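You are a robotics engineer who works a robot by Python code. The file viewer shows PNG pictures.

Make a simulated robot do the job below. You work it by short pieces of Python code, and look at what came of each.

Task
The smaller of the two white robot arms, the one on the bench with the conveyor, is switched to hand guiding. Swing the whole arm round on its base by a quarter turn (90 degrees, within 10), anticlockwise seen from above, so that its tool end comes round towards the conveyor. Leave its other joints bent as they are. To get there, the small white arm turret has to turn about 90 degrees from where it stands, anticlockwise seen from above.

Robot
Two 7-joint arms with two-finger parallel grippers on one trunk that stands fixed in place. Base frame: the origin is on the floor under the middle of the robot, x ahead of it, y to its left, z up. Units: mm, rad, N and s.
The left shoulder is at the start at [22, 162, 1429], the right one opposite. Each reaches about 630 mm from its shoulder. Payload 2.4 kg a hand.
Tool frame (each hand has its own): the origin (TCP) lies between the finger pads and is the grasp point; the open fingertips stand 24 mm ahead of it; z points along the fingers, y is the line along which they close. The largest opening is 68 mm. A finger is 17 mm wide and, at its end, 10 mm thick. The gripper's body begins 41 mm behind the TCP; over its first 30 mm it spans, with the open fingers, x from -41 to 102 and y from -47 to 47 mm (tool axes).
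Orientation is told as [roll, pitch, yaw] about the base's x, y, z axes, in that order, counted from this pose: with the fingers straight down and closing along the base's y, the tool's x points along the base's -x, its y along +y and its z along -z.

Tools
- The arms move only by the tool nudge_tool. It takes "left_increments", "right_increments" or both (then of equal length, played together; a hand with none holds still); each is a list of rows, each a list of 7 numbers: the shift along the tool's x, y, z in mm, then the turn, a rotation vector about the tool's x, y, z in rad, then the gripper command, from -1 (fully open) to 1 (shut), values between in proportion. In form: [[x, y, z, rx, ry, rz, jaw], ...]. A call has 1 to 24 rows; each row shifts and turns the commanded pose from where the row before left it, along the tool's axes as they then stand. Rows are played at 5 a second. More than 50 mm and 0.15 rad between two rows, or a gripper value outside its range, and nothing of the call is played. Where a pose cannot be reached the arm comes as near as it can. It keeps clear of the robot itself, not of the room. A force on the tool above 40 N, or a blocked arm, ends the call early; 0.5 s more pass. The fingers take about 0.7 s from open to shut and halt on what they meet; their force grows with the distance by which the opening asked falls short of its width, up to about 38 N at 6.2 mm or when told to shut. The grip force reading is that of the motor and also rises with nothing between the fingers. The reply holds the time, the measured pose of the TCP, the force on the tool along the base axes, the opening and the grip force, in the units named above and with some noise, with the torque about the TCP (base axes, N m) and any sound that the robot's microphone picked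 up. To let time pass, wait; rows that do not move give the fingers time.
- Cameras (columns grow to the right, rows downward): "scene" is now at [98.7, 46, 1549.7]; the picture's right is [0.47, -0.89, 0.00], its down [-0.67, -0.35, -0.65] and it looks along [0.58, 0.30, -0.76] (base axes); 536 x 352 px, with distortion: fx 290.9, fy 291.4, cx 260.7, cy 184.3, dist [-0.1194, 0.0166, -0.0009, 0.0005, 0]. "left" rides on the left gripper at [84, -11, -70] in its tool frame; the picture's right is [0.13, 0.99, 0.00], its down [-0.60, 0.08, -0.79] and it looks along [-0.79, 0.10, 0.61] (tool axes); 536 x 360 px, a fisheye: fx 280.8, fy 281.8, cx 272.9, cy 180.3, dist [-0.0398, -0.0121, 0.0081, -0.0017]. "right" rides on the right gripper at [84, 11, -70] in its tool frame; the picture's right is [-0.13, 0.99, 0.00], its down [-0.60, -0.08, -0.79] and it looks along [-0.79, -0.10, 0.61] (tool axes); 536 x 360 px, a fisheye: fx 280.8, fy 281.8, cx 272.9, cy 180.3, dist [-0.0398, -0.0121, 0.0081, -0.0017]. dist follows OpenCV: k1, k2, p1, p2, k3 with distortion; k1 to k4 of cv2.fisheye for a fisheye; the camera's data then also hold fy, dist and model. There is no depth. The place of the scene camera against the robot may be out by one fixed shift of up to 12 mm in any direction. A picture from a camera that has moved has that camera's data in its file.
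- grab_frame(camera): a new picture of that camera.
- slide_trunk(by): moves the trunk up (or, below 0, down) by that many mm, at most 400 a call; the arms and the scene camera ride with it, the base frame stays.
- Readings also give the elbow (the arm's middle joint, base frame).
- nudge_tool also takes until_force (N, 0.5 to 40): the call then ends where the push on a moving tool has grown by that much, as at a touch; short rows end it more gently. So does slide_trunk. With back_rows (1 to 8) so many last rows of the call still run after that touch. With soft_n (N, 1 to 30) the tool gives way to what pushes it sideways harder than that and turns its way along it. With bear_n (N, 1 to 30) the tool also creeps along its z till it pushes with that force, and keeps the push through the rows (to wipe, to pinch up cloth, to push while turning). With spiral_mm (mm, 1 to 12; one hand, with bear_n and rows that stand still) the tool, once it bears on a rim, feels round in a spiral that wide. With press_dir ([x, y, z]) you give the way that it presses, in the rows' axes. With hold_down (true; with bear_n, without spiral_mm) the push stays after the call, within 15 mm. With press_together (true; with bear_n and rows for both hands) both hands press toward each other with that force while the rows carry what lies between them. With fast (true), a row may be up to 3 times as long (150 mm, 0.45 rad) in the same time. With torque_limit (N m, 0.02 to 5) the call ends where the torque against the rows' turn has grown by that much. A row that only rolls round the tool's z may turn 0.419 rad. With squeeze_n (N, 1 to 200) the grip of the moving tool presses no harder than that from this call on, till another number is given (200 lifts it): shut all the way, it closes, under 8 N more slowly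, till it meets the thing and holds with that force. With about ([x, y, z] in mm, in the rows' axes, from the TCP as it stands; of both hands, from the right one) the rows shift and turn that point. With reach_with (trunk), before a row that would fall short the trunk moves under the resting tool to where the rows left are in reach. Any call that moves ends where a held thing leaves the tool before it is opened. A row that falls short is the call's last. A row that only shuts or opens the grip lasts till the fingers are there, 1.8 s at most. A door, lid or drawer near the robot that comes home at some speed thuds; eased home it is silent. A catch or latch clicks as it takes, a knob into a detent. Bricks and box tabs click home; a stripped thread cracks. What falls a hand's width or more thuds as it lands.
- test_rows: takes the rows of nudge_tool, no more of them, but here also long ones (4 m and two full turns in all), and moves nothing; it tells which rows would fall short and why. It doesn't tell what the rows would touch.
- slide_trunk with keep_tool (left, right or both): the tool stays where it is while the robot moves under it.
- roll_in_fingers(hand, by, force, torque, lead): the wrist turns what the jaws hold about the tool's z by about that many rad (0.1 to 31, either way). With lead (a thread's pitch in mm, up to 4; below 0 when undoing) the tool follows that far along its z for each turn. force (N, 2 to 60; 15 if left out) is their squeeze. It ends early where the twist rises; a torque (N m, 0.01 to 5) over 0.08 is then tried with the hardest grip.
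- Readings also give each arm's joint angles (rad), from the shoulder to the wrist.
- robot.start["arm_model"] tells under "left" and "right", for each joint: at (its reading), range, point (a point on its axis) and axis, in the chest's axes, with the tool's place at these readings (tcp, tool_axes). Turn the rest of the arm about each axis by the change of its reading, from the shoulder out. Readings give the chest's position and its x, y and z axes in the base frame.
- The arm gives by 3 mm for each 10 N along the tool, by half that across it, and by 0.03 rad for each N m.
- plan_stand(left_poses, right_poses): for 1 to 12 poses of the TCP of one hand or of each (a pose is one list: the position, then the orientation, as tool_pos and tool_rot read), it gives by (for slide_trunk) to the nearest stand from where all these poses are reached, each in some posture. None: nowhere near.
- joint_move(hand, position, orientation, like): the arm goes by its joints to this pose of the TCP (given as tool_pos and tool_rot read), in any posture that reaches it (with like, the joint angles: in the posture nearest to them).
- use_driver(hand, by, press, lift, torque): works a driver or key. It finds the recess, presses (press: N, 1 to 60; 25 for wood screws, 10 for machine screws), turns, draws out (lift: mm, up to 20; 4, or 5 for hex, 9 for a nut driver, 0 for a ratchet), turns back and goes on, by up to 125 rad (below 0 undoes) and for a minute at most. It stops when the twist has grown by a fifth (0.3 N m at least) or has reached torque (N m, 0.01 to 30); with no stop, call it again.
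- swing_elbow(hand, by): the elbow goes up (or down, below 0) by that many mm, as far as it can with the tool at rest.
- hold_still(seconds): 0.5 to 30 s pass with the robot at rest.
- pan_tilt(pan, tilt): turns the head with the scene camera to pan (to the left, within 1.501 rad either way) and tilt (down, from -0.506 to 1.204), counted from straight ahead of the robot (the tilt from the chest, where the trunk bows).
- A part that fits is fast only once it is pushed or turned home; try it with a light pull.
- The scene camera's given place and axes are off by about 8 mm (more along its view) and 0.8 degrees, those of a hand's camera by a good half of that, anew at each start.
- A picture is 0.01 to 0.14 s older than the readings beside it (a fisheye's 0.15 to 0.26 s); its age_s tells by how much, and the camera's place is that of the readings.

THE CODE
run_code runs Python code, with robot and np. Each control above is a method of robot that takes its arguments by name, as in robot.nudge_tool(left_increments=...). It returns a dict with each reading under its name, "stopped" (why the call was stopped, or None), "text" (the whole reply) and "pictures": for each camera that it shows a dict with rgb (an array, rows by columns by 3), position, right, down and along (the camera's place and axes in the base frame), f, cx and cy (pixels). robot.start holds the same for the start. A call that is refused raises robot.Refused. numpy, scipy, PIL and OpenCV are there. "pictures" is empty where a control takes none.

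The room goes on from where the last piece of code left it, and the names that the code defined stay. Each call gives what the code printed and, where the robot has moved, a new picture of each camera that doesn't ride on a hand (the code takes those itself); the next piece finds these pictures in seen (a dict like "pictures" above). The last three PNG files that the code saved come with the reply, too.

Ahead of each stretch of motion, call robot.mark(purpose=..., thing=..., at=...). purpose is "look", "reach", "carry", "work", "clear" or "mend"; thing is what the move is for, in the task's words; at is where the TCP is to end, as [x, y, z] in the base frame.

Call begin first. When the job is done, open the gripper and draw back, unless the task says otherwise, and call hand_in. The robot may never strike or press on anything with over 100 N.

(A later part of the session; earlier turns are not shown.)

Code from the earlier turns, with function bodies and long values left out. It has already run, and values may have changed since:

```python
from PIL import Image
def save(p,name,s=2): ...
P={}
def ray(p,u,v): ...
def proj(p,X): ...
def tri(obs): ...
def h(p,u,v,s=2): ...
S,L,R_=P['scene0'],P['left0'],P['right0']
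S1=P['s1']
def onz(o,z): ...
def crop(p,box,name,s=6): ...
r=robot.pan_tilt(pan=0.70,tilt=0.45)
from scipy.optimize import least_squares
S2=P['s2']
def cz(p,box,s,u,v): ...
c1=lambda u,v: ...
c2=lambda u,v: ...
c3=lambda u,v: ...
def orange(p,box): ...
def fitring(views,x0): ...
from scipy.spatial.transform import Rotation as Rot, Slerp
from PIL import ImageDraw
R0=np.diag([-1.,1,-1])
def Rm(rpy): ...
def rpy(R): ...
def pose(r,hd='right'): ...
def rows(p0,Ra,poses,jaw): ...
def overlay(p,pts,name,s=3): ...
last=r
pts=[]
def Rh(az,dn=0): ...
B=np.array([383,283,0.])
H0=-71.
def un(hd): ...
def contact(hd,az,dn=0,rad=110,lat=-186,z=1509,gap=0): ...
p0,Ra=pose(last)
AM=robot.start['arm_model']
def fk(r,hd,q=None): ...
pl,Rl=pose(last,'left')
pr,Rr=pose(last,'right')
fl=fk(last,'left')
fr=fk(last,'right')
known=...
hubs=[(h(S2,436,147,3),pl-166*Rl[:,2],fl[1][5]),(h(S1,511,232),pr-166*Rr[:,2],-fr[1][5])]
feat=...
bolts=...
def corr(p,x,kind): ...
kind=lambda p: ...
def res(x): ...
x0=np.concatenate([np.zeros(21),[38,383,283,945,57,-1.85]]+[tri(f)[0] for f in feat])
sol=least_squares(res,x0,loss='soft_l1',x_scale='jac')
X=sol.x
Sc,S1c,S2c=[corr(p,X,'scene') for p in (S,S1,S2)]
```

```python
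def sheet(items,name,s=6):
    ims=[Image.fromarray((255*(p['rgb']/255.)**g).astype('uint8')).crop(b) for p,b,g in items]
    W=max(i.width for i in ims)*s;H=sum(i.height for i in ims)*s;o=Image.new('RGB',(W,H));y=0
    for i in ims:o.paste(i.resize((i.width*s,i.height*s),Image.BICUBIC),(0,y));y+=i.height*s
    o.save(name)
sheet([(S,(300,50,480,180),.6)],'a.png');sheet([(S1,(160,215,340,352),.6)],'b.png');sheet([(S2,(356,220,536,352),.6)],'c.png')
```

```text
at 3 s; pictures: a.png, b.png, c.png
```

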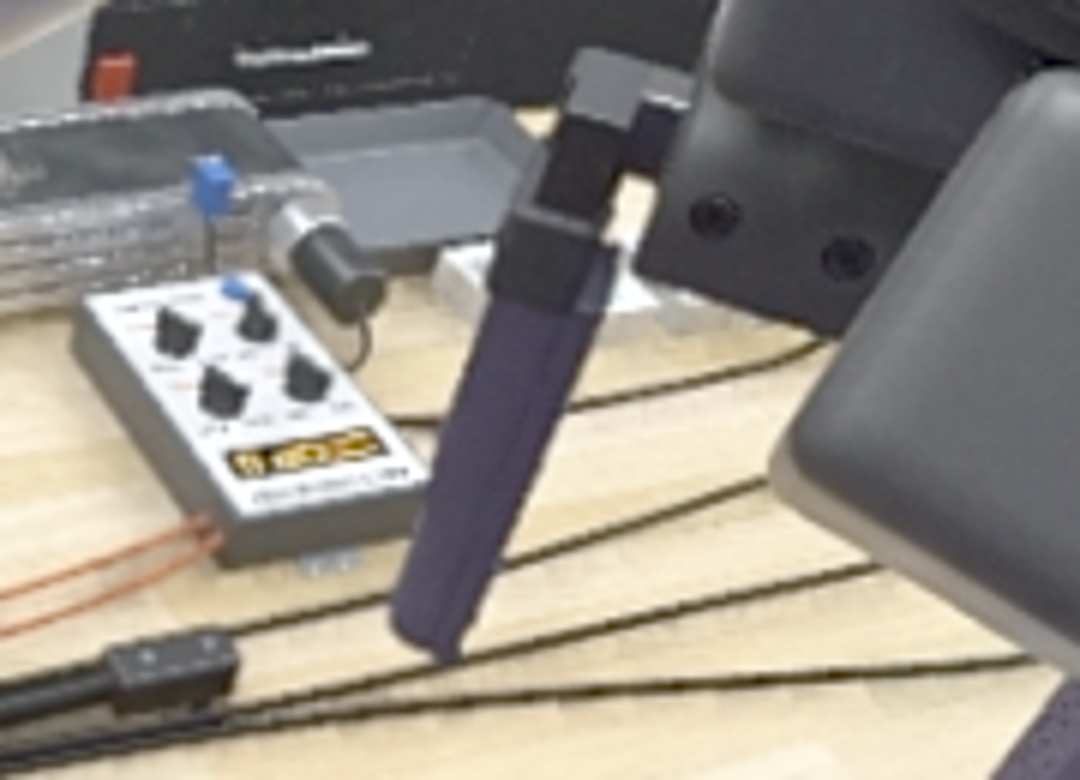

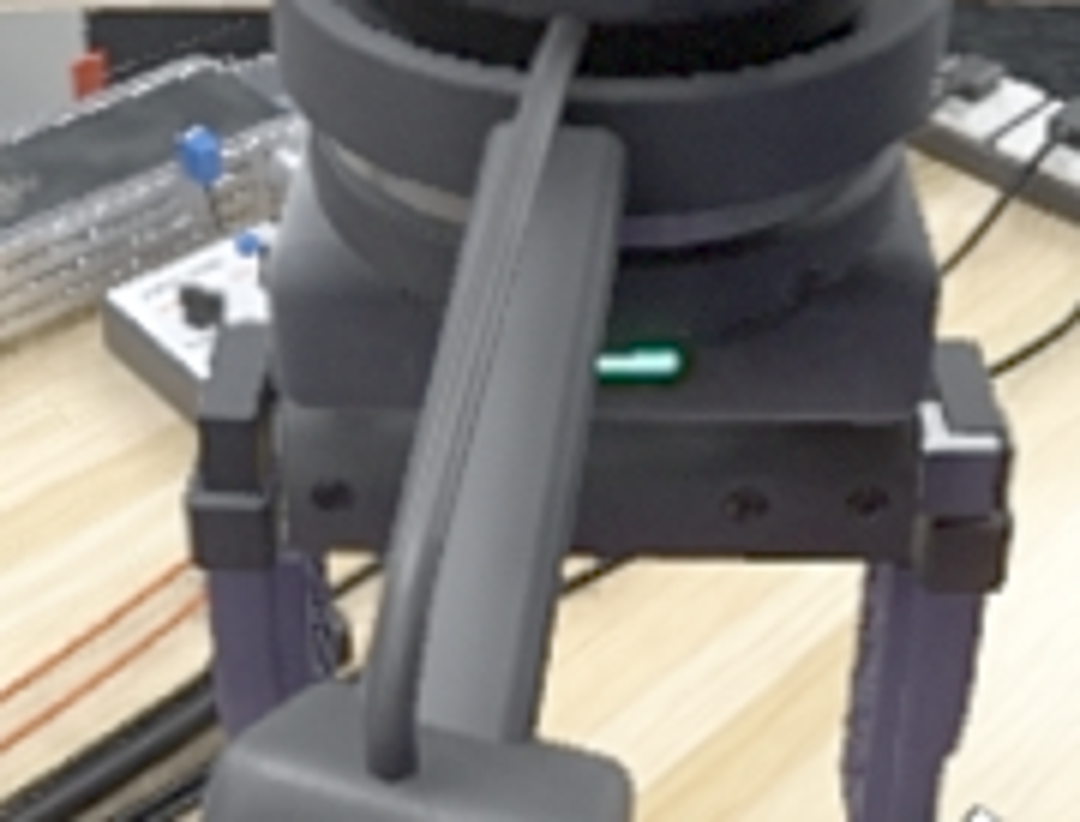

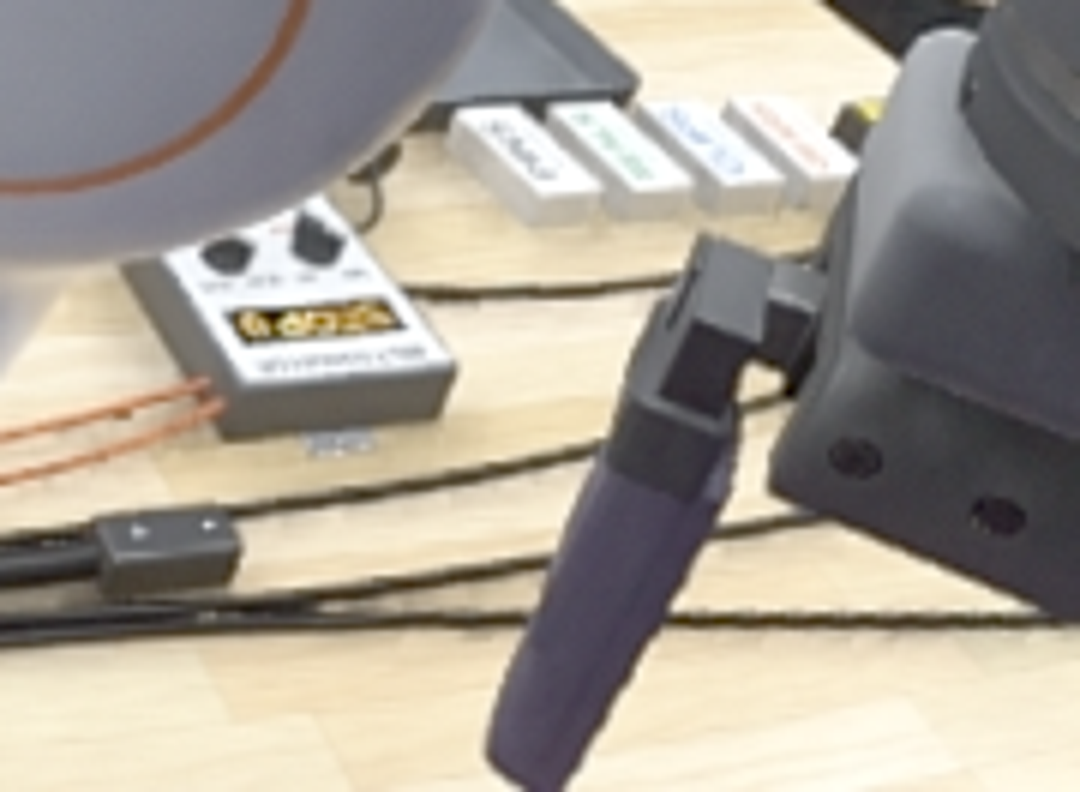

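```python
ca=lambda u,v:cz(S,(300,50),6,u,v);cb=lambda u,v:cz(S1,(160,215),6,u,v);cc_=lambda u,v:cz(S2,(356,220),6,u,v)
feat[4]=[ca(212,185),h(L,450,451),h(R_,742,435),cb(200,153)]
feat[11]=[ca(114,77),h(L,502,477),cb(88,73)]
feat+=[[ca(148,657),cc_(138,529)],[ca(211,642),cc_(209,524)],[ca(243,516),cc_(247,383)],[ca(88,298),cb(108,296)],[ca(235,288),cb(249,244),h(R_,723,410)],[ca(225,398),cc_(227,255),h(R_,690,388),h(L,416,386)],[ca(308,382),cc_(318,244)],
 [h(S,191,224),h(S2,319,450),h(L,924,275)],[h(S,16,446),h(S2,107,638)],[h(S,228,385),h(S2,319,623),h(L,777,70)]]
gb=[(ca(714,216),0,1),(ca(847,257),1,1),(cb(331,494),0,1),(cb(746,504),1,-1),(cb(867,500),0,-1),(cc_(855,457),0,1),(cc_(998,516),1,1),
(h(R_,788,546),0,1),(h(R_,690,558),1,1),(h(R_,442,567),1,-1),(h(R_,353,564),0,-1),(h(L,768,572),0,1),(h(L,685,577),1,1),(h(L,446,572),1,-1),(h(L,347,562),0,-1)]
def res2(x):
    g=x[-6:].reshape(2,3);o=list(res(x[:-6]))
    for ob,i,sg in gb:
        p,R=(pl,Rl) if ob[0] is L else (pr,Rr)
        o+=list((proj(corr(ob[0],x,kind(ob[0])),p+R@(g[i]*[1,sg,1]))[0]-ob[1:])/(1 if kind(ob[0])=='scene' else 2))
    return np.array(o)
x0=np.concatenate([X[:27]]+[tri(f)[0] for f in feat]+[[20,30,-48,20,17,-48]])
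sol=least_squares(res2,x0,loss='soft_l1',x_scale='jac');X=sol.x
print(X[:27]);print(X[27:].reshape(-1,3).round(1));print(np.std(sol.fun))
sd=np.sqrt(np.diag(np.linalg.inv(sol.jac.T@sol.jac)));print(sd[22:25],sd[42:48])
Sc,S1c,S2c=[corr(p,X,'scene') for p in (S,S1,S2)]
e0=fitring([(Sc,(200,0,325,50)),(S1c,(0,215,92,325)),(S2c,(298,155,415,257))],[240,130,1515,.2,30])
```

```text
[ -2.901  -0.512 -12.157  -0.005   0.003  -0.019  -1.625  -2.714  -1.532  -0.008   0.001   0.005  -5.145  -1.136  -0.591   0.007   0.005  -0.007
  -5.547  -0.62   -4.941  36.488 380.805 282.908 931.994  58.824  -1.862]
[[ 544.  -160.7 1015.8]
 [ 479.7 -111.2  971.8]
 [ 421.9   20.7  924.1]
 [ 562.6  763.4  967.3]
 [1064.4  256.8 1008.3]
 [ 211.3  115.9 1498.6]
 [ 218.4   97.1 1526. ]
 [ 383.2  194.6  915.8]
 [ 233.9  247.7 1242.1]
 [ 246.8  212.2 1237.7]
 [ 239.1  233.2 1206.7]
 [1172.   360.1 1005. ]
 [ 415.8 -196.9 1470.4]
 [ 301.2  465.9 1039.5]
 [ 757.3  169.6  911.5]
 [ 749.4  138.8  944.1]
 [ 861.5  156.3  937.3]
 [ 985.2  300.1  957.6]
 [1039.   224.   961.7]
 [ 944.2  193.9  949.9]
 [ 971.1  156.5  958.4]
 [ 564.1  999.7  927.7]
 [  93.5  695.5 1034. ]
 [ 291.1  551.6 1017.4]
 [  16.9   28.9  -48.6]
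 [  17.2   15.7  -48.6]]
1.1767089723971564
[3.504 2.41  6.539] [2.103 1.577 1.425 2.196 1.316 1.197]
323 600 573 [ 213.8  114.7 1518.3] 20.3 26.0 0.83
at 3 s; pictures: none, as the robot has not moved
```

```python
B=np.array([381,283,0.]);H0=-69.7;RAD=100;LAT=-218;ZC=1518
def contact(hd,az,dn=0,rad=RAD,gap=0,z=ZC):
    u,n=un(hd);R=Rh(az,dn)
    tip=B+rad*u+(LAT-gap-8*abs(R[:,1]@n)-7*abs(R[:,0]@n))*n+[0,0,z]
    return tip-24*R[:,2],R
def gpts(p,R,op):
    a=[[x,y,z] for x in(-9,9) for y in(-op/2-11,op/2+11) for z in(24,0,-20,-40)]+[[x,y,z] for x in(-41,0,41) for y in(-47,0,47) for z in(-41,-70,-110,-166)]+[[x,y,z] for x in (80,120) for y in(-15,37) for z in(-50,-110)]
    return p+np.array(a)@R.T
def clear(pts,hd):
    u,n=un(hd);q=np.stack([(pts-B)@u,(pts-B)@n,pts[:,2]],1)
    dr=np.hypot(q[:,0]-RAD,q[:,2]-ZC)-52;dl=LAT-q[:,1]
    d1=np.where((dr>0)|(dl>0),np.hypot(np.maximum(dr,0),np.maximum(dl,0)),np.maximum(dr,dl))
    def seg(a,b,r):
        a=np.array(a);b=np.array(b);t=np.clip((q-a)@(b-a)/((b-a)@(b-a)),0,1);return np.linalg.norm(q-a-t[:,None]*(b-a),axis=1)-r
    return [round(float(d.min())) for d in (d1,seg([0,-110,1230],[100,-170,1518],48),seg([100,-60,1518],[470,-80,1470],55))]
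p0,Ra=pose(last)
AZ0,DN0=80,20
p1,R1=contact(H0,AZ0,DN0,gap=18)
u,n=un(H0);sl=Slerp([0,1],Rot.from_matrix([Ra,R1]));N=18;app=[]
for i in range(1,N+1):
    t=i/N;s=.35*t+.65*(3*t*t-2*t**3);d=p1-p0;dl=(d@n)*n
    app.append((p0+(d-dl)*s+dl*(1-(1-s)**1.6),sl(s).as_matrix()))
jaw=[min(1,-1+2*i/8) for i in range(1,N+1)]
print([clear(gpts(p,R,68 if i<10 else 0),H0) for i,(p,R) in enumerate(app)])
ra=rows(p0,Ra,app,jaw);print(max(np.linalg.norm(x[3:6]) for x in ra),p1)
print(robot.test_rows(right_increments=ra)['text'])
AZ1,DN1=62,0
arc=[contact(H0+t*90,AZ0+(AZ1-AZ0)*t,DN0+(DN1-DN0)*t,gap=-5) for t in np.linspace(0,1.05,12)]
print(robot.test_rows(right_increments=rows(p0,Ra,app[2::3]+arc,1))['text'],arc[-1][0])
```

```text
[[17, 35, 24], [21, 34, 32], [22, 33, 43], [17, 28, 51], [16, 21, 63], [7, 16, 69], [-1, 16, 74], [4, 22, 79], [13, 28, 85], [22, 31, 89], [13, 30, 96], [4, 26, 102], [7, 20, 107], [10, 16, 111], [12, 14, 113], [13, 14, 115], [14, 15, 117], [15, 16, 118]]
0.13112294735304328 [ 182.825   82.309 1526.208]
every row is in reach
right hand would fall short: row 18 (row 18: the arm is stretched; short by 10.0 mm and 0.017 rad; no clear posture reaches the last pose from here; with reach_with the robot looks for a place from which the rows are in reach) [ 552.259  104.662 1517.581]
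at 3 s; pictures: scene
```

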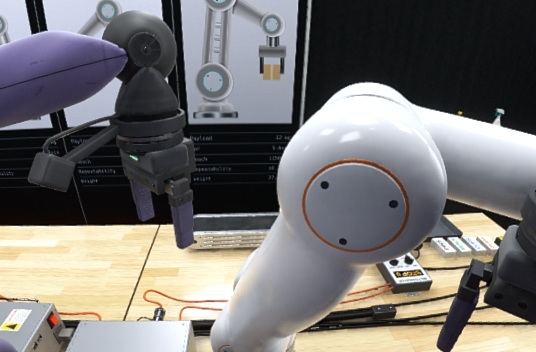

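```python
p1,R1=contact(H0,AZ0,DN0,gap=20);app=[]
for i in range(1,N+1):
    t=i/N;s=.35*t+.65*(3*t*t-2*t**3);d=p1-p0;dl=(d@n)*n;du=(d@u)*u
    app.append((p0+(d-dl-du)*s**1.3+du*s**1.6+dl*(1-(1-s)**2.2),sl(s).as_matrix()))
jaw=[min(1,-1+2*i/6) for i in range(1,N+1)]
print([clear(gpts(p,R,68 if i<8 else 0),H0) for i,(p,R) in enumerate(app)])
ra=rows(p0,Ra,app,jaw)
print(robot.test_rows(right_increments=ra)['text'])
for AZ1,DN1 in((56,0),(52,0),(56,-8)):
    arc=[contact(H0+t*90,AZ0+(AZ1-AZ0)*t,DN0+(DN1-DN0)*t,gap=-5) for t in np.linspace(0,1.05,12)]
    print(robot.test_rows(right_increments=rows(p0,Ra,app[2::3]+arc,1))['text'],arc[-1][0])
```

```text
[[20, 37, 25], [27, 40, 34], [31, 43, 46], [30, 40, 57], [32, 38, 69], [24, 35, 76], [17, 35, 81], [17, 39, 86], [28, 47, 92], [34, 54, 97], [25, 47, 101], [19, 41, 106], [12, 32, 110], [14, 25, 114], [15, 20, 116], [16, 18, 118], [17, 17, 119], [17, 18, 120]]
every row is in reach
every row is in reach [ 550.22   105.635 1517.581]
every row is in reach [ 548.933  106.459 1517.581]
every row is in reach [ 550.618  105.432 1514.08 ]
at 3 s; pictures: scene
```

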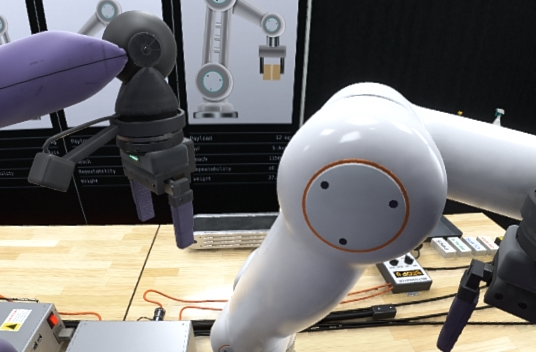

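```python
def show(r):
    print('stopped',r['stopped'],{k:r[k] for k in ('time_s','right_tool_pos','right_tool_rot','right_force','right_torque','right_opening','right_joint angles','right_elbow','left_force','chest position')})
    for l in r['text'].split('\n'):
        if not l.startswith(('left_','right_','time_s','trunk','chest','head')):print('  >',l)
def snap(tag,cams=('scene','right')):
    for c in cams:
        p=robot.grab_frame(camera=c)['pictures'][c];P[c+tag]=p;save(p,c+tag+'.png')
robot.mark(purpose='reach',thing='small white arm (elbow)',at=[float(x) for x in p1])
last=robot.nudge_tool(right_increments=ra);show(last);snap('3')
```

```text
stopped None {'time_s': 7.4, 'right_tool_pos': [178.1, 80.1, 1525.9], 'right_tool_rot': [-0.003, -1.223, 1.402], 'right_force': [0.2, 0.3, -0.2], 'right_torque': [0.0, 0.03, 0.02], 'right_opening': 0.0, 'right_joint angles': [1.943, 0.59, -1.038, 2.402, 1.527, -0.808, 0.845], 'right_elbow': [212.1, -278.2, 1514.1], 'left_force': [-0.1, 0.6, -0.1], 'chest position': [5.1, 2.0, 1429.1]}
  > right joints allow a turn about the tool's z of: [0.873, -3.665]
at 7 s; pictures: scene, scene3.png, right3.png
```

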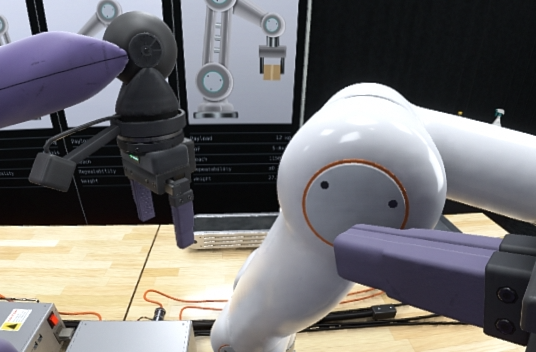

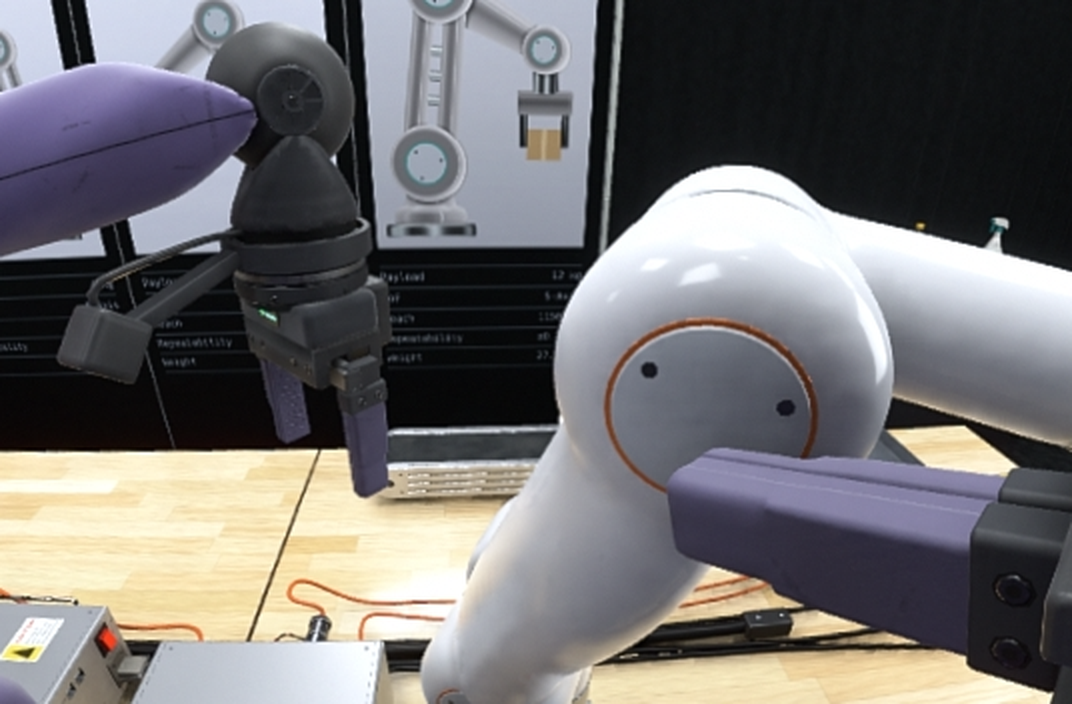

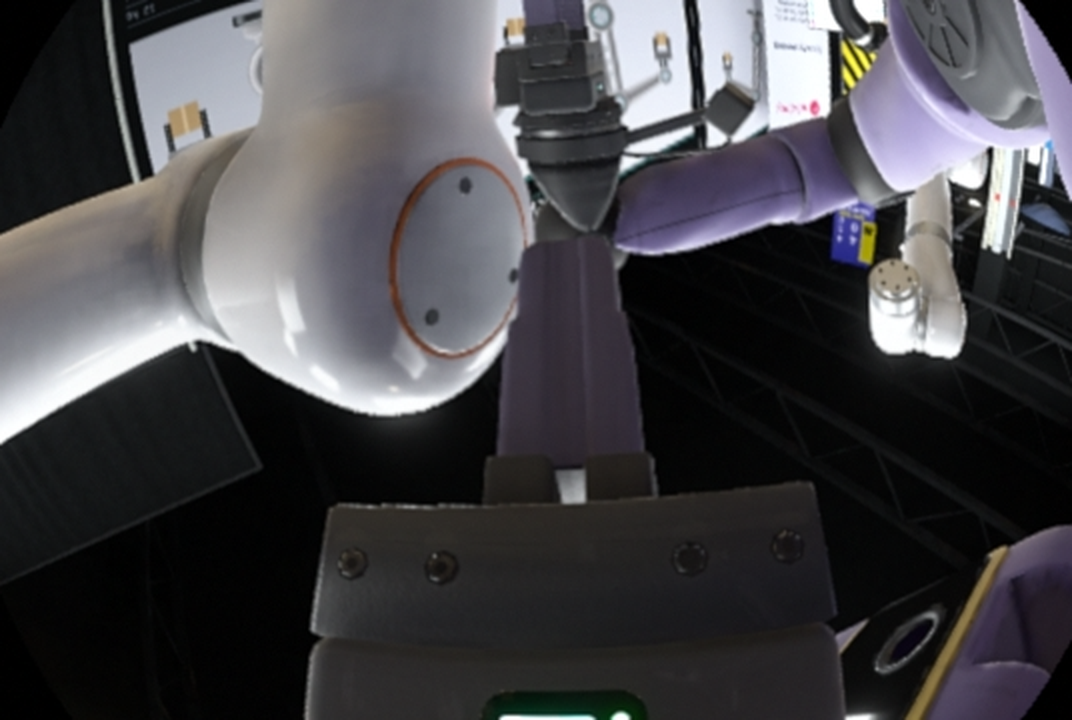

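```python
S3=corr(P['scene3'],X,'scene');R3=corr(P['right3'],X,'right')
sc=[tri([h(S2c,686,483),h(R3,465,185),h(Sc,508,60)]),tri([h(S2c,787,408),h(R3,432,317)]),tri([h(S2c,649,370),h(R3,514,275)])];print(sc,np.mean([s[0] for s in sc],0))
e0=fitring([(Sc,(200,0,325,50)),(S1c,(0,215,92,325)),(S2c,(298,155,415,257)),(R3,(190,75,268,183))],e0)
print(proj(R3,[[211,113.7,1518]])*2)
```

```text
[(array([ 210.1,  115.4, 1499.3]), [0.3, 0.2, 0.3]), (array([ 216.9,   96.9, 1526.6]), [0.2, 0.2]), (array([ 205.3,  128.4, 1530.2]), [0.3, 0.3])] [ 210.767  113.567 1518.7  ]
323 600 573 187 [ 212.6  114.  1519. ] 20.4 25.9 0.93
[[470.216 256.344]]
at 7 s; pictures: none, as the robot has not moved
```

```python
H0=-69.6;AZ1,DN1=56,0
pc,Rc=app[-1]
pt,Rt=contact(H0,AZ0,DN0,gap=-4)
robot.mark(purpose='reach',thing='small white arm (elbow)',at=[float(x) for x in pt])
last=robot.nudge_tool(right_increments=rows(pc,Rc,[(pc+(pt-pc)*t,Rt) for t in (.2,.4,.58,.72,.82,.91,1)],1),until_force=4);show(last)
def st(r,hd):
    p,R=pose(r);u,n=un(hd);t=p+24*R[:,2]-B;F=np.array(r['right_force'])
    print('tip rad,lat,z',np.round([t@u,t@n+8*abs(R[:,1]@n)+7*abs(R[:,0]@n),t[2]],1),'F u,n,z',np.round([F@u,F@n,F[2]],1))
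st(last,H0);snap('4')
```

```text
stopped None {'time_s': 9.3, 'right_tool_pos': [199.4, 88.5, 1525.2], 'right_tool_rot': [-0.003, -1.223, 1.402], 'right_force': [0.4, -0.1, -0.2], 'right_torque': [0.03, 0.03, 0.0], 'right_opening': 0.0, 'right_joint angles': [1.901, 0.567, -1.072, 2.32, 1.536, -0.796, 0.735], 'right_elbow': [221.9, -270.3, 1512.1], 'left_force': [-0.1, 0.1, 1.1], 'chest position': [5.3, 2.0, 1429.1]}
  > right joints allow a turn about the tool's z of: [1.396, -3.665]
tip rad,lat,z [  99.5 -218.5 1517. ] F u,n,z [ 0.2  0.3 -0.2]
at 9 s; pictures: scene, scene4.png, right4.png
```

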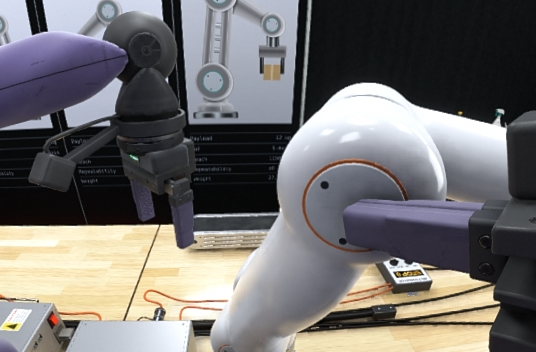

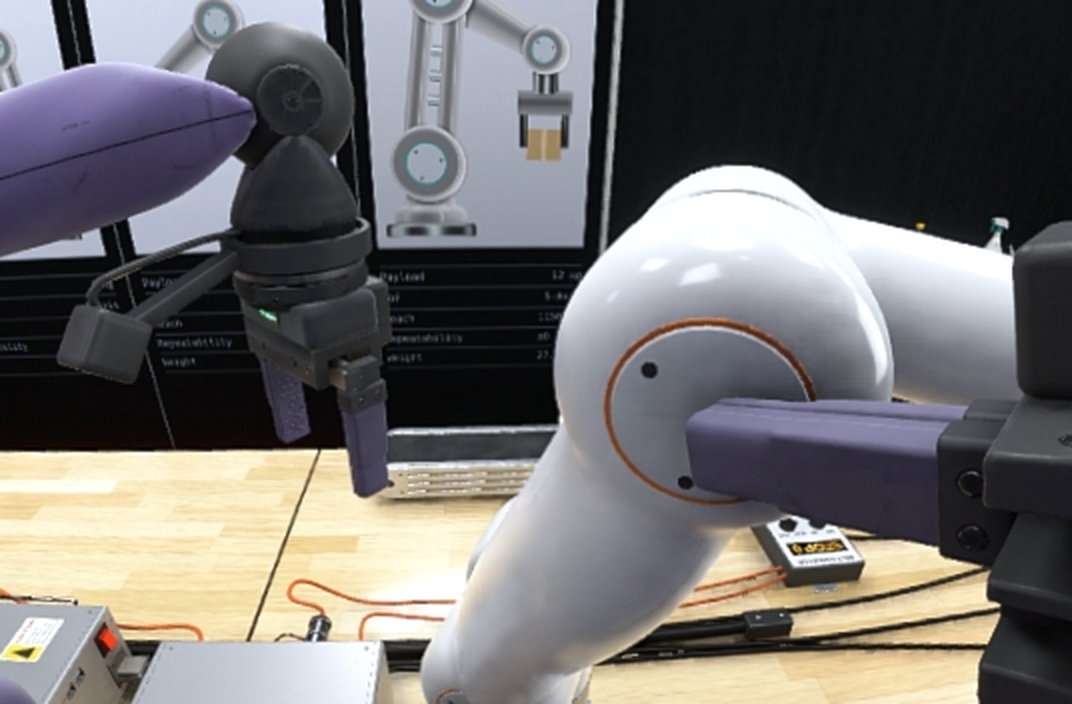

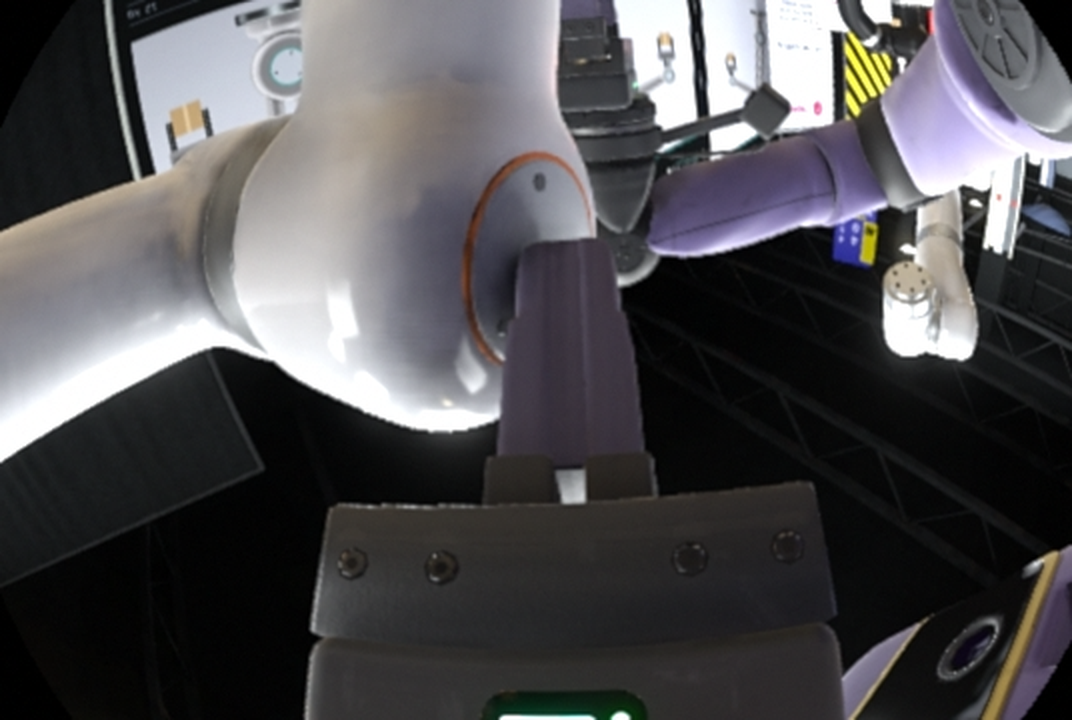

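```python
def arcp(a,gap,rad=RAD,z=ZC):
    t=a/90;return contact(H0+a,AZ0+(AZ1-AZ0)*t,DN0+(DN1-DN0)*t,gap=gap,rad=rad,z=z)
pc,Rc=pose(last)
ps=[arcp(0,-2),arcp(0.3,-4)]+[arcp(a,-4.5) for a in np.linspace(1.2,12,10)]
robot.mark(purpose='work',thing='small white arm turret',at=[float(x) for x in ps[-1][0]])
last=robot.nudge_tool(right_increments=rows(pc,Rc,ps,1),until_force=32);show(last);st(last,H0+12);snap('5')
```

```text
stopped None {'time_s': 12.2, 'right_tool_pos': [241.7, 57.1, 1525.6], 'right_tool_rot': [0.0, -1.269, 1.351], 'right_force': [-7.1, -1.7, -2.5], 'right_torque': [-0.05, 0.04, 0.12], 'right_opening': 0.0, 'right_joint angles': [1.778, 0.705, -1.047, 2.265, 1.628, -0.764, 0.497], 'right_elbow': [211.4, -298.0, 1482.0], 'left_force': [0.0, -0.3, 0.2], 'chest position': [1.7, 1.4, 1430.1]}
  > right joints allow a turn about the tool's z of: [2.443, -3.491]
tip rad,lat,z [  99.9 -215.3 1518.5] F u,n,z [-2.4 -6.9 -2.5]
at 12 s; pictures: scene, scene5.png, right5.png
```

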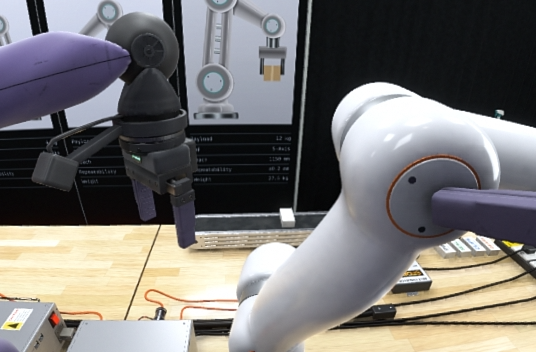

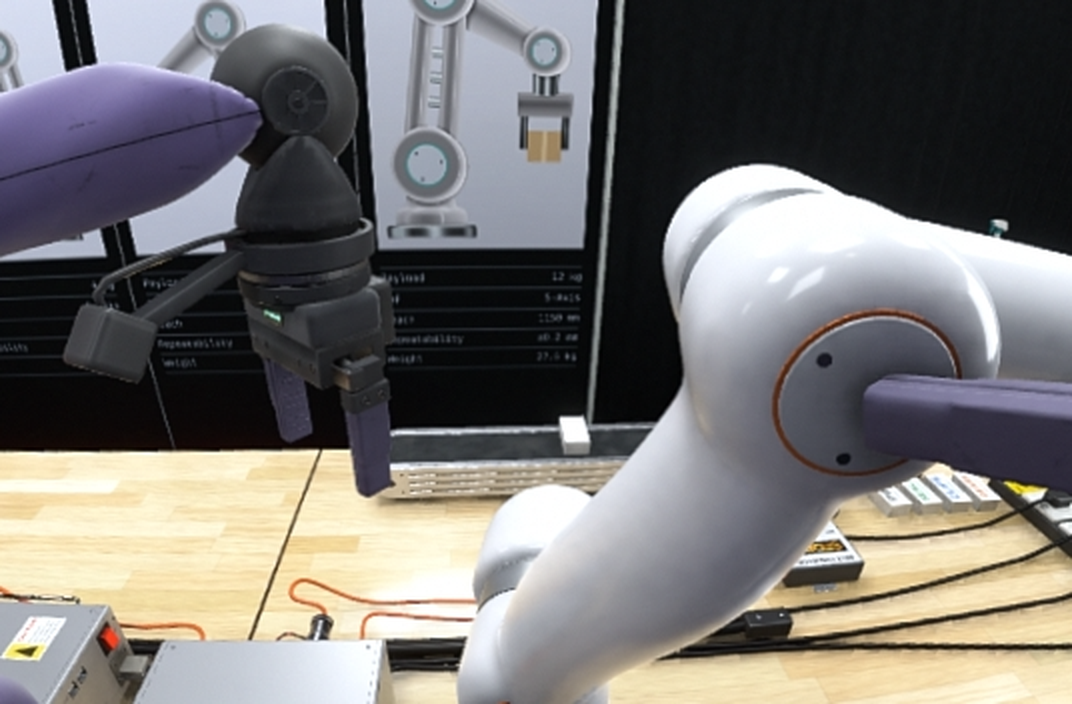

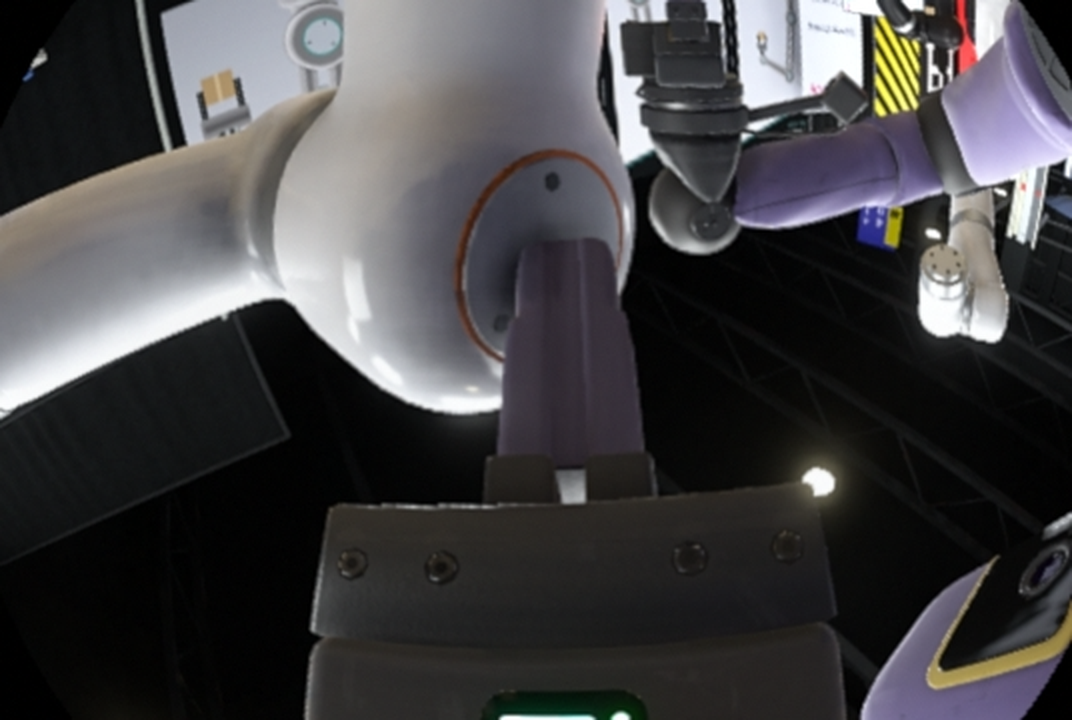

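```python
def capstate(e):
    d=e[:2]-B[:2];print('cap: radius %.1f  swung %.1f  z %.1f  normal turned %.1f'%(np.hypot(*d),(np.degrees(np.arctan2(d[1],d[0])-np.arctan2(*(e0[:2]-B[:2])[::-1]))),e[2],np.degrees(e[3]-e0[3])))
capstate(e0)
e5=fitring([(corr(P['scene5'],X,'scene'),(380,150,485,240)),(corr(P['right5'],X,'right'),(222,70,315,185))],[250,83,1519,.56,26]);capstate(e5)
if abs(e5[2]-e0[2])<4 and abs(np.hypot(*(e5[:2]-B[:2]))-238.6)<5:
    pc,Rc=ps[-1]
    ps=[arcp(a,-4.0) for a in np.linspace(12,52,23)[1:]]
    robot.mark(purpose='work',thing='small white arm turret',at=[float(x) for x in ps[-1][0]])
    last=robot.nudge_tool(right_increments=rows(pc,Rc,ps,1));show(last);st(last,H0+52);snap('6')
```

```text
cap: radius 238.6  swung 0.0  z 1519.0  normal turned 0.0
232 63 [ 252.9   82.8 1518.6] 31.9 25.9 0.62
cap: radius 237.7  swung 12.3  z 1518.6  normal turned 11.6
stopped None {'time_s': 17.1, 'right_tool_pos': [404.4, 21.1, 1523.8], 'right_tool_rot': [-0.014, -1.418, 1.174], 'right_force': [-4.1, -5.4, -0.2], 'right_torque': [0.01, -0.02, 0.11], 'right_opening': 0.0, 'right_joint angles': [1.562, 0.646, -1.042, 1.742, 1.726, -0.667, -0.068], 'right_elbow': [224.2, -287.2, 1442.9], 'left_force': [-0.7, 0.1, 0.2], 'chest position': [4.5, -0.6, 1429.3]}
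  > right joints allow a turn about the tool's z of: [3.84, -2.967]
tip rad,lat,z [ 104.  -217.1 1520.1] F u,n,z [-2.3 -6.4 -0.2]
at 17 s; pictures: scene, scene6.png, right6.png
```

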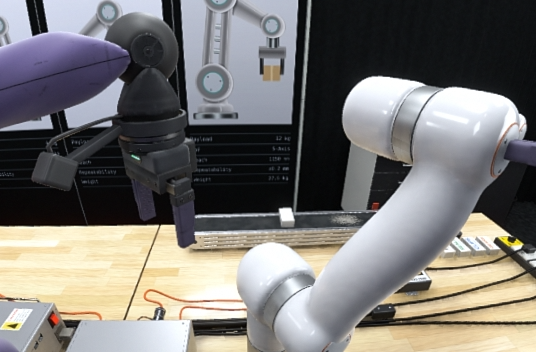

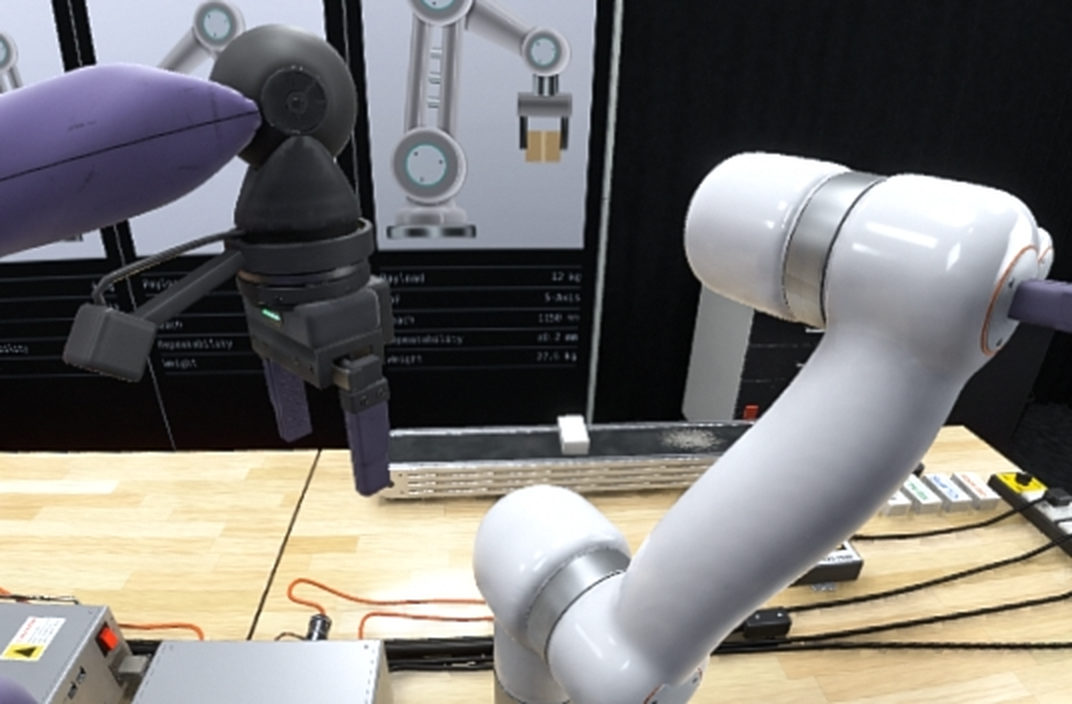

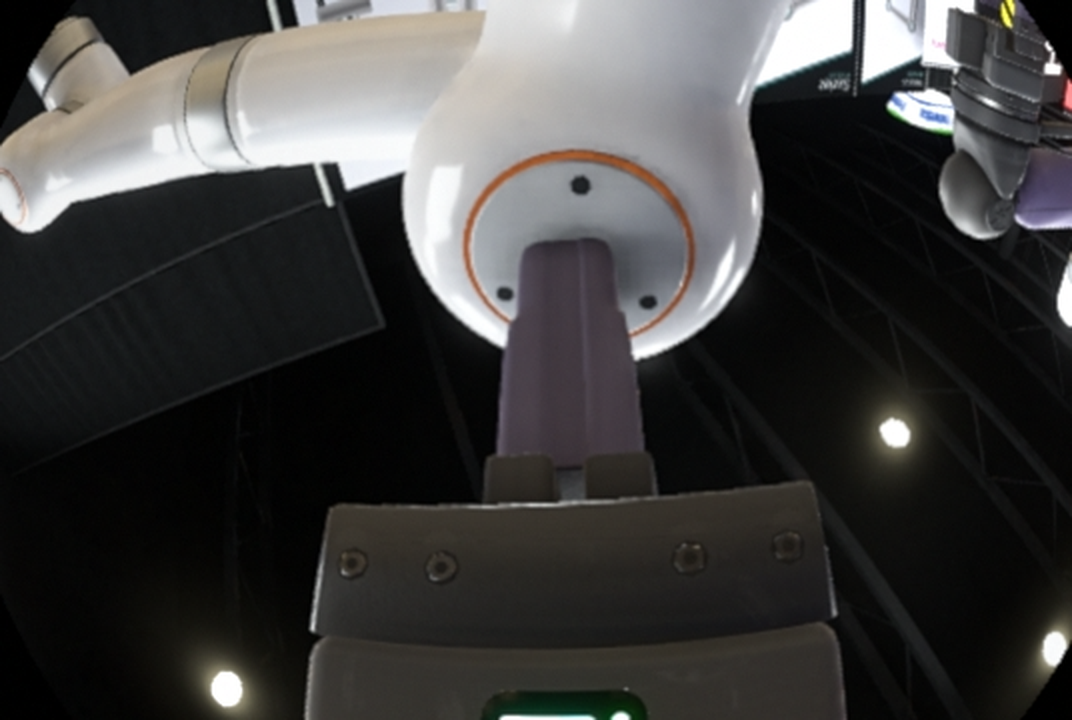

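```python
e6=fitring([(corr(P['scene6'],X,'scene'),(485,120,518,180)),(corr(P['right6'],X,'right'),(228,70,350,175))],[410,46,1519,1.26,26]);capstate(e6)
pc,Rc=ps[-1]
angs=list(np.linspace(52,87,20)[1:])+[88.4,89.4,90.0,90.2]
ps2=[arcp(a,-4.0) for a in angs];rr=rows(pc,Rc,ps2,1)
t=robot.test_rows(right_increments=rr)['text'];print(t)
if abs(e6[2]-e0[2])<4 and abs(np.hypot(*(e6[:2]-B[:2]))-238.6)<6 and t.startswith('every'):
    ps=ps2
    robot.mark(purpose='work',thing='small white arm turret',at=[float(x) for x in ps[-1][0]])
    last=robot.nudge_tool(right_increments=rr);show(last);st(last,H0+90.2);snap('7')
```

```text
4 900 [ 412.3   44.1 1518.3] 70.7 25.9 1.27
cap: radius 240.9  swung 52.4  z 1518.3  normal turned 50.3
every row is in reach
stopped None {'time_s': 21.9, 'right_tool_pos': [543.1, 86.1, 1519.9], 'right_tool_rot': [-0.402, -1.57, 1.376], 'right_force': [-2.5, -7.3, -1.5], 'right_torque': [-0.03, -0.02, -0.01], 'right_opening': 0.0, 'right_joint angles': [1.564, 0.037, -0.923, 0.768, 1.803, -0.545, -0.667], 'right_elbow': [261.9, -148.2, 1441.7], 'left_force': [-0.9, -0.1, -0.5], 'chest position': [6.1, -1.8, 1429.5]}
  > right joints allow a turn about the tool's z of: [4.014, -2.269]
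tip rad,lat,z [ 102.1 -221.  1519.9] F u,n,z [-4.9 -6.  -1.5]
at 22 s; pictures: scene, scene7.png, right7.png
```

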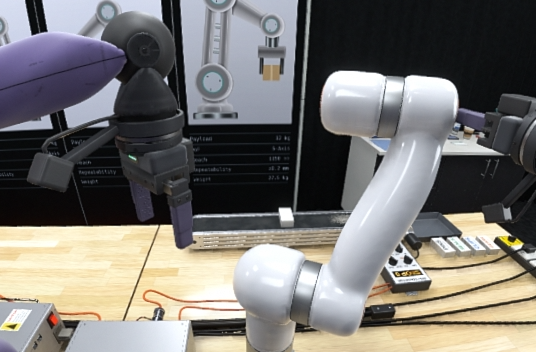

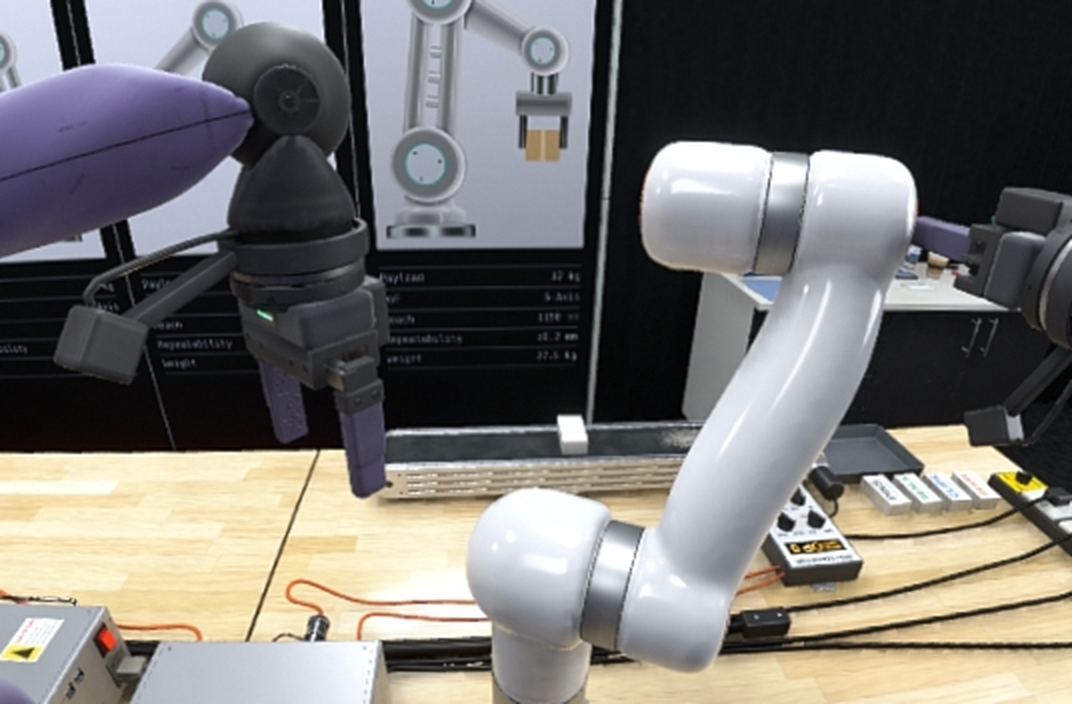

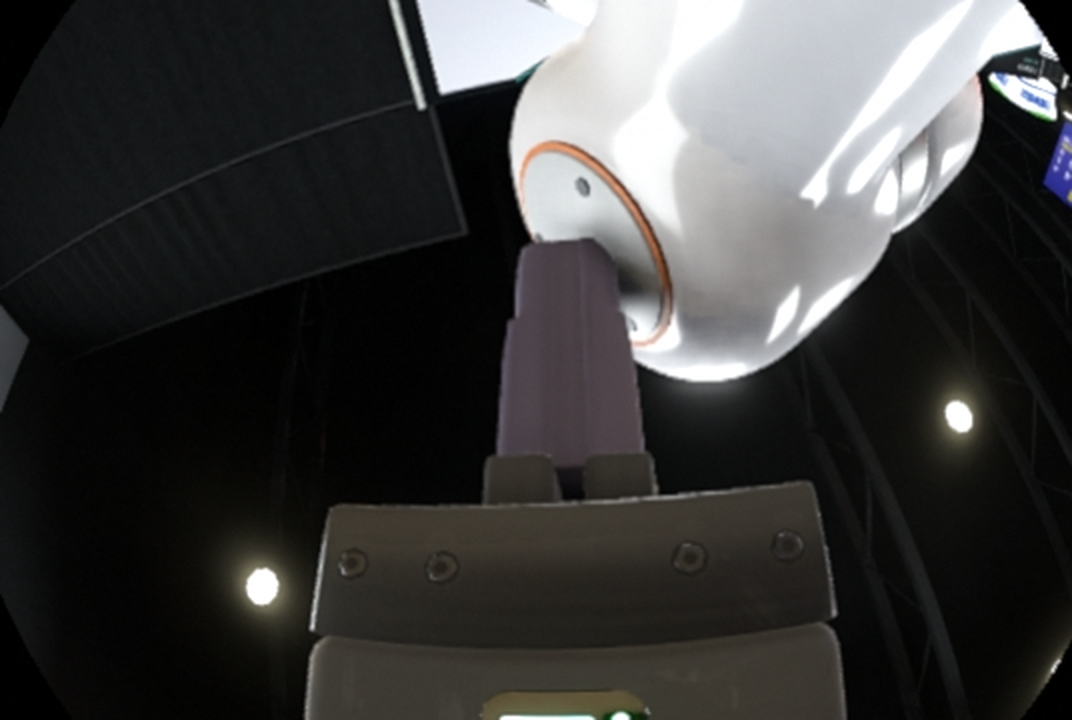

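```python
def fitring_r(p,box,x0,r=25.9):
    od=[ray(p,u,v) for u,v in orange(p,box)];O=np.array([a for a,b in od]);D=np.array([b for a,b in od])
    def res(x):
        n=np.array([np.cos(x[3]),np.sin(x[3]),0]);t=((x[:3]-O)@n)/(D@n);return (np.linalg.norm(O+D*t[:,None]-x[:3],axis=1)-r)/t*290
    s=least_squares(res,x0,loss='soft_l1');print(len(O),s.x[:3],np.degrees(s.x[3]),np.std(s.fun));return s.x
e7=fitring_r(corr(P['right7'],X,'right'),(255,66,342,178),[550,110,1519,1.92]);capstate(e7)
snap('7',('left',))
```

```text
492 [ 557.152  114.144 1519.273] 107.22546728442967 1.951667869801469
cap: radius 244.0  swung 91.1  z 1519.3  normal turned 86.9
at 22 s; pictures: left7.png
```

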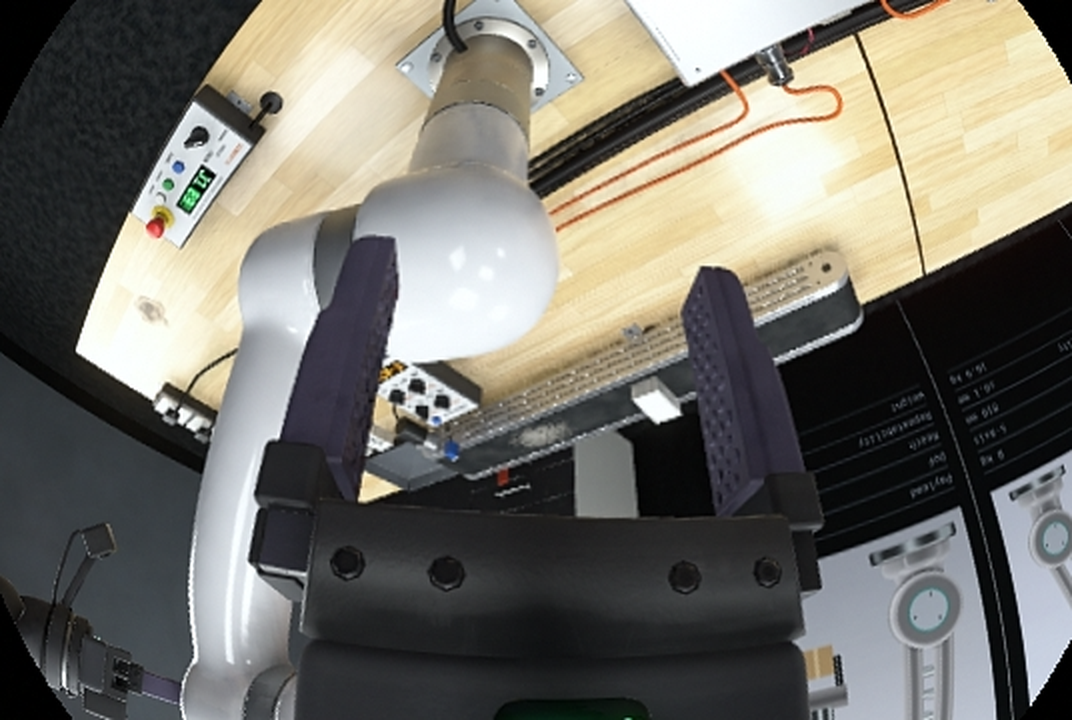

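```python
pc,Rc=pose(last);u,n=un(H0+89)
pe=pc+np.array([-85,-165,-10.]);ps=[];NN=9
for i in range(1,NN+1):
    t=i/NN;s=.3*t+.7*(3*t*t-2*t**3)
    ps.append(((1-s)**2*pc+2*s*(1-s)*(pc+np.array([-5,-70,0]))+s*s*pe,Rc))
rr=rows(pc,Rc,ps,[1,1,1,.6,0,-.6,-1,-1,-1])
t=robot.test_rows(right_increments=rr)['text'];print(t)
if t.startswith('every'):
    robot.mark(purpose='clear',thing='small white arm',at=[float(x) for x in pe])
    last=robot.nudge_tool(right_increments=rr);show(last);snap('8',('right','left'))
    a=np.mean([robot.grab_frame(camera='left')['pictures']['left']['rgb'] for _ in range(5)],0).astype('uint8')
    Image.fromarray(a).crop((55,40,145,130)).resize((900,900),Image.BICUBIC).rotate(120,Image.BICUBIC).save('panel.png')
```

```text
every row is in reach
stopped None {'time_s': 24.7, 'right_tool_pos': [453.7, -74.7, 1507.9], 'right_tool_rot': [-1.202, -1.568, 2.174], 'right_force': [0.3, -0.2, 0.1], 'right_torque': [0.03, 0.02, 0.0], 'right_opening': 67.9, 'right_joint angles': [1.326, 0.824, -0.859, 1.67, 1.855, -0.574, -0.367], 'right_elbow': [195.3, -324.6, 1401.6], 'left_force': [0.3, -0.3, -0.1], 'chest position': [5.9, 0.8, 1429.2]}
  > right joints allow a turn about the tool's z of: [4.014, -2.618]
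at 25 s; pictures: scene, right8.png, left8.png, panel.png
```

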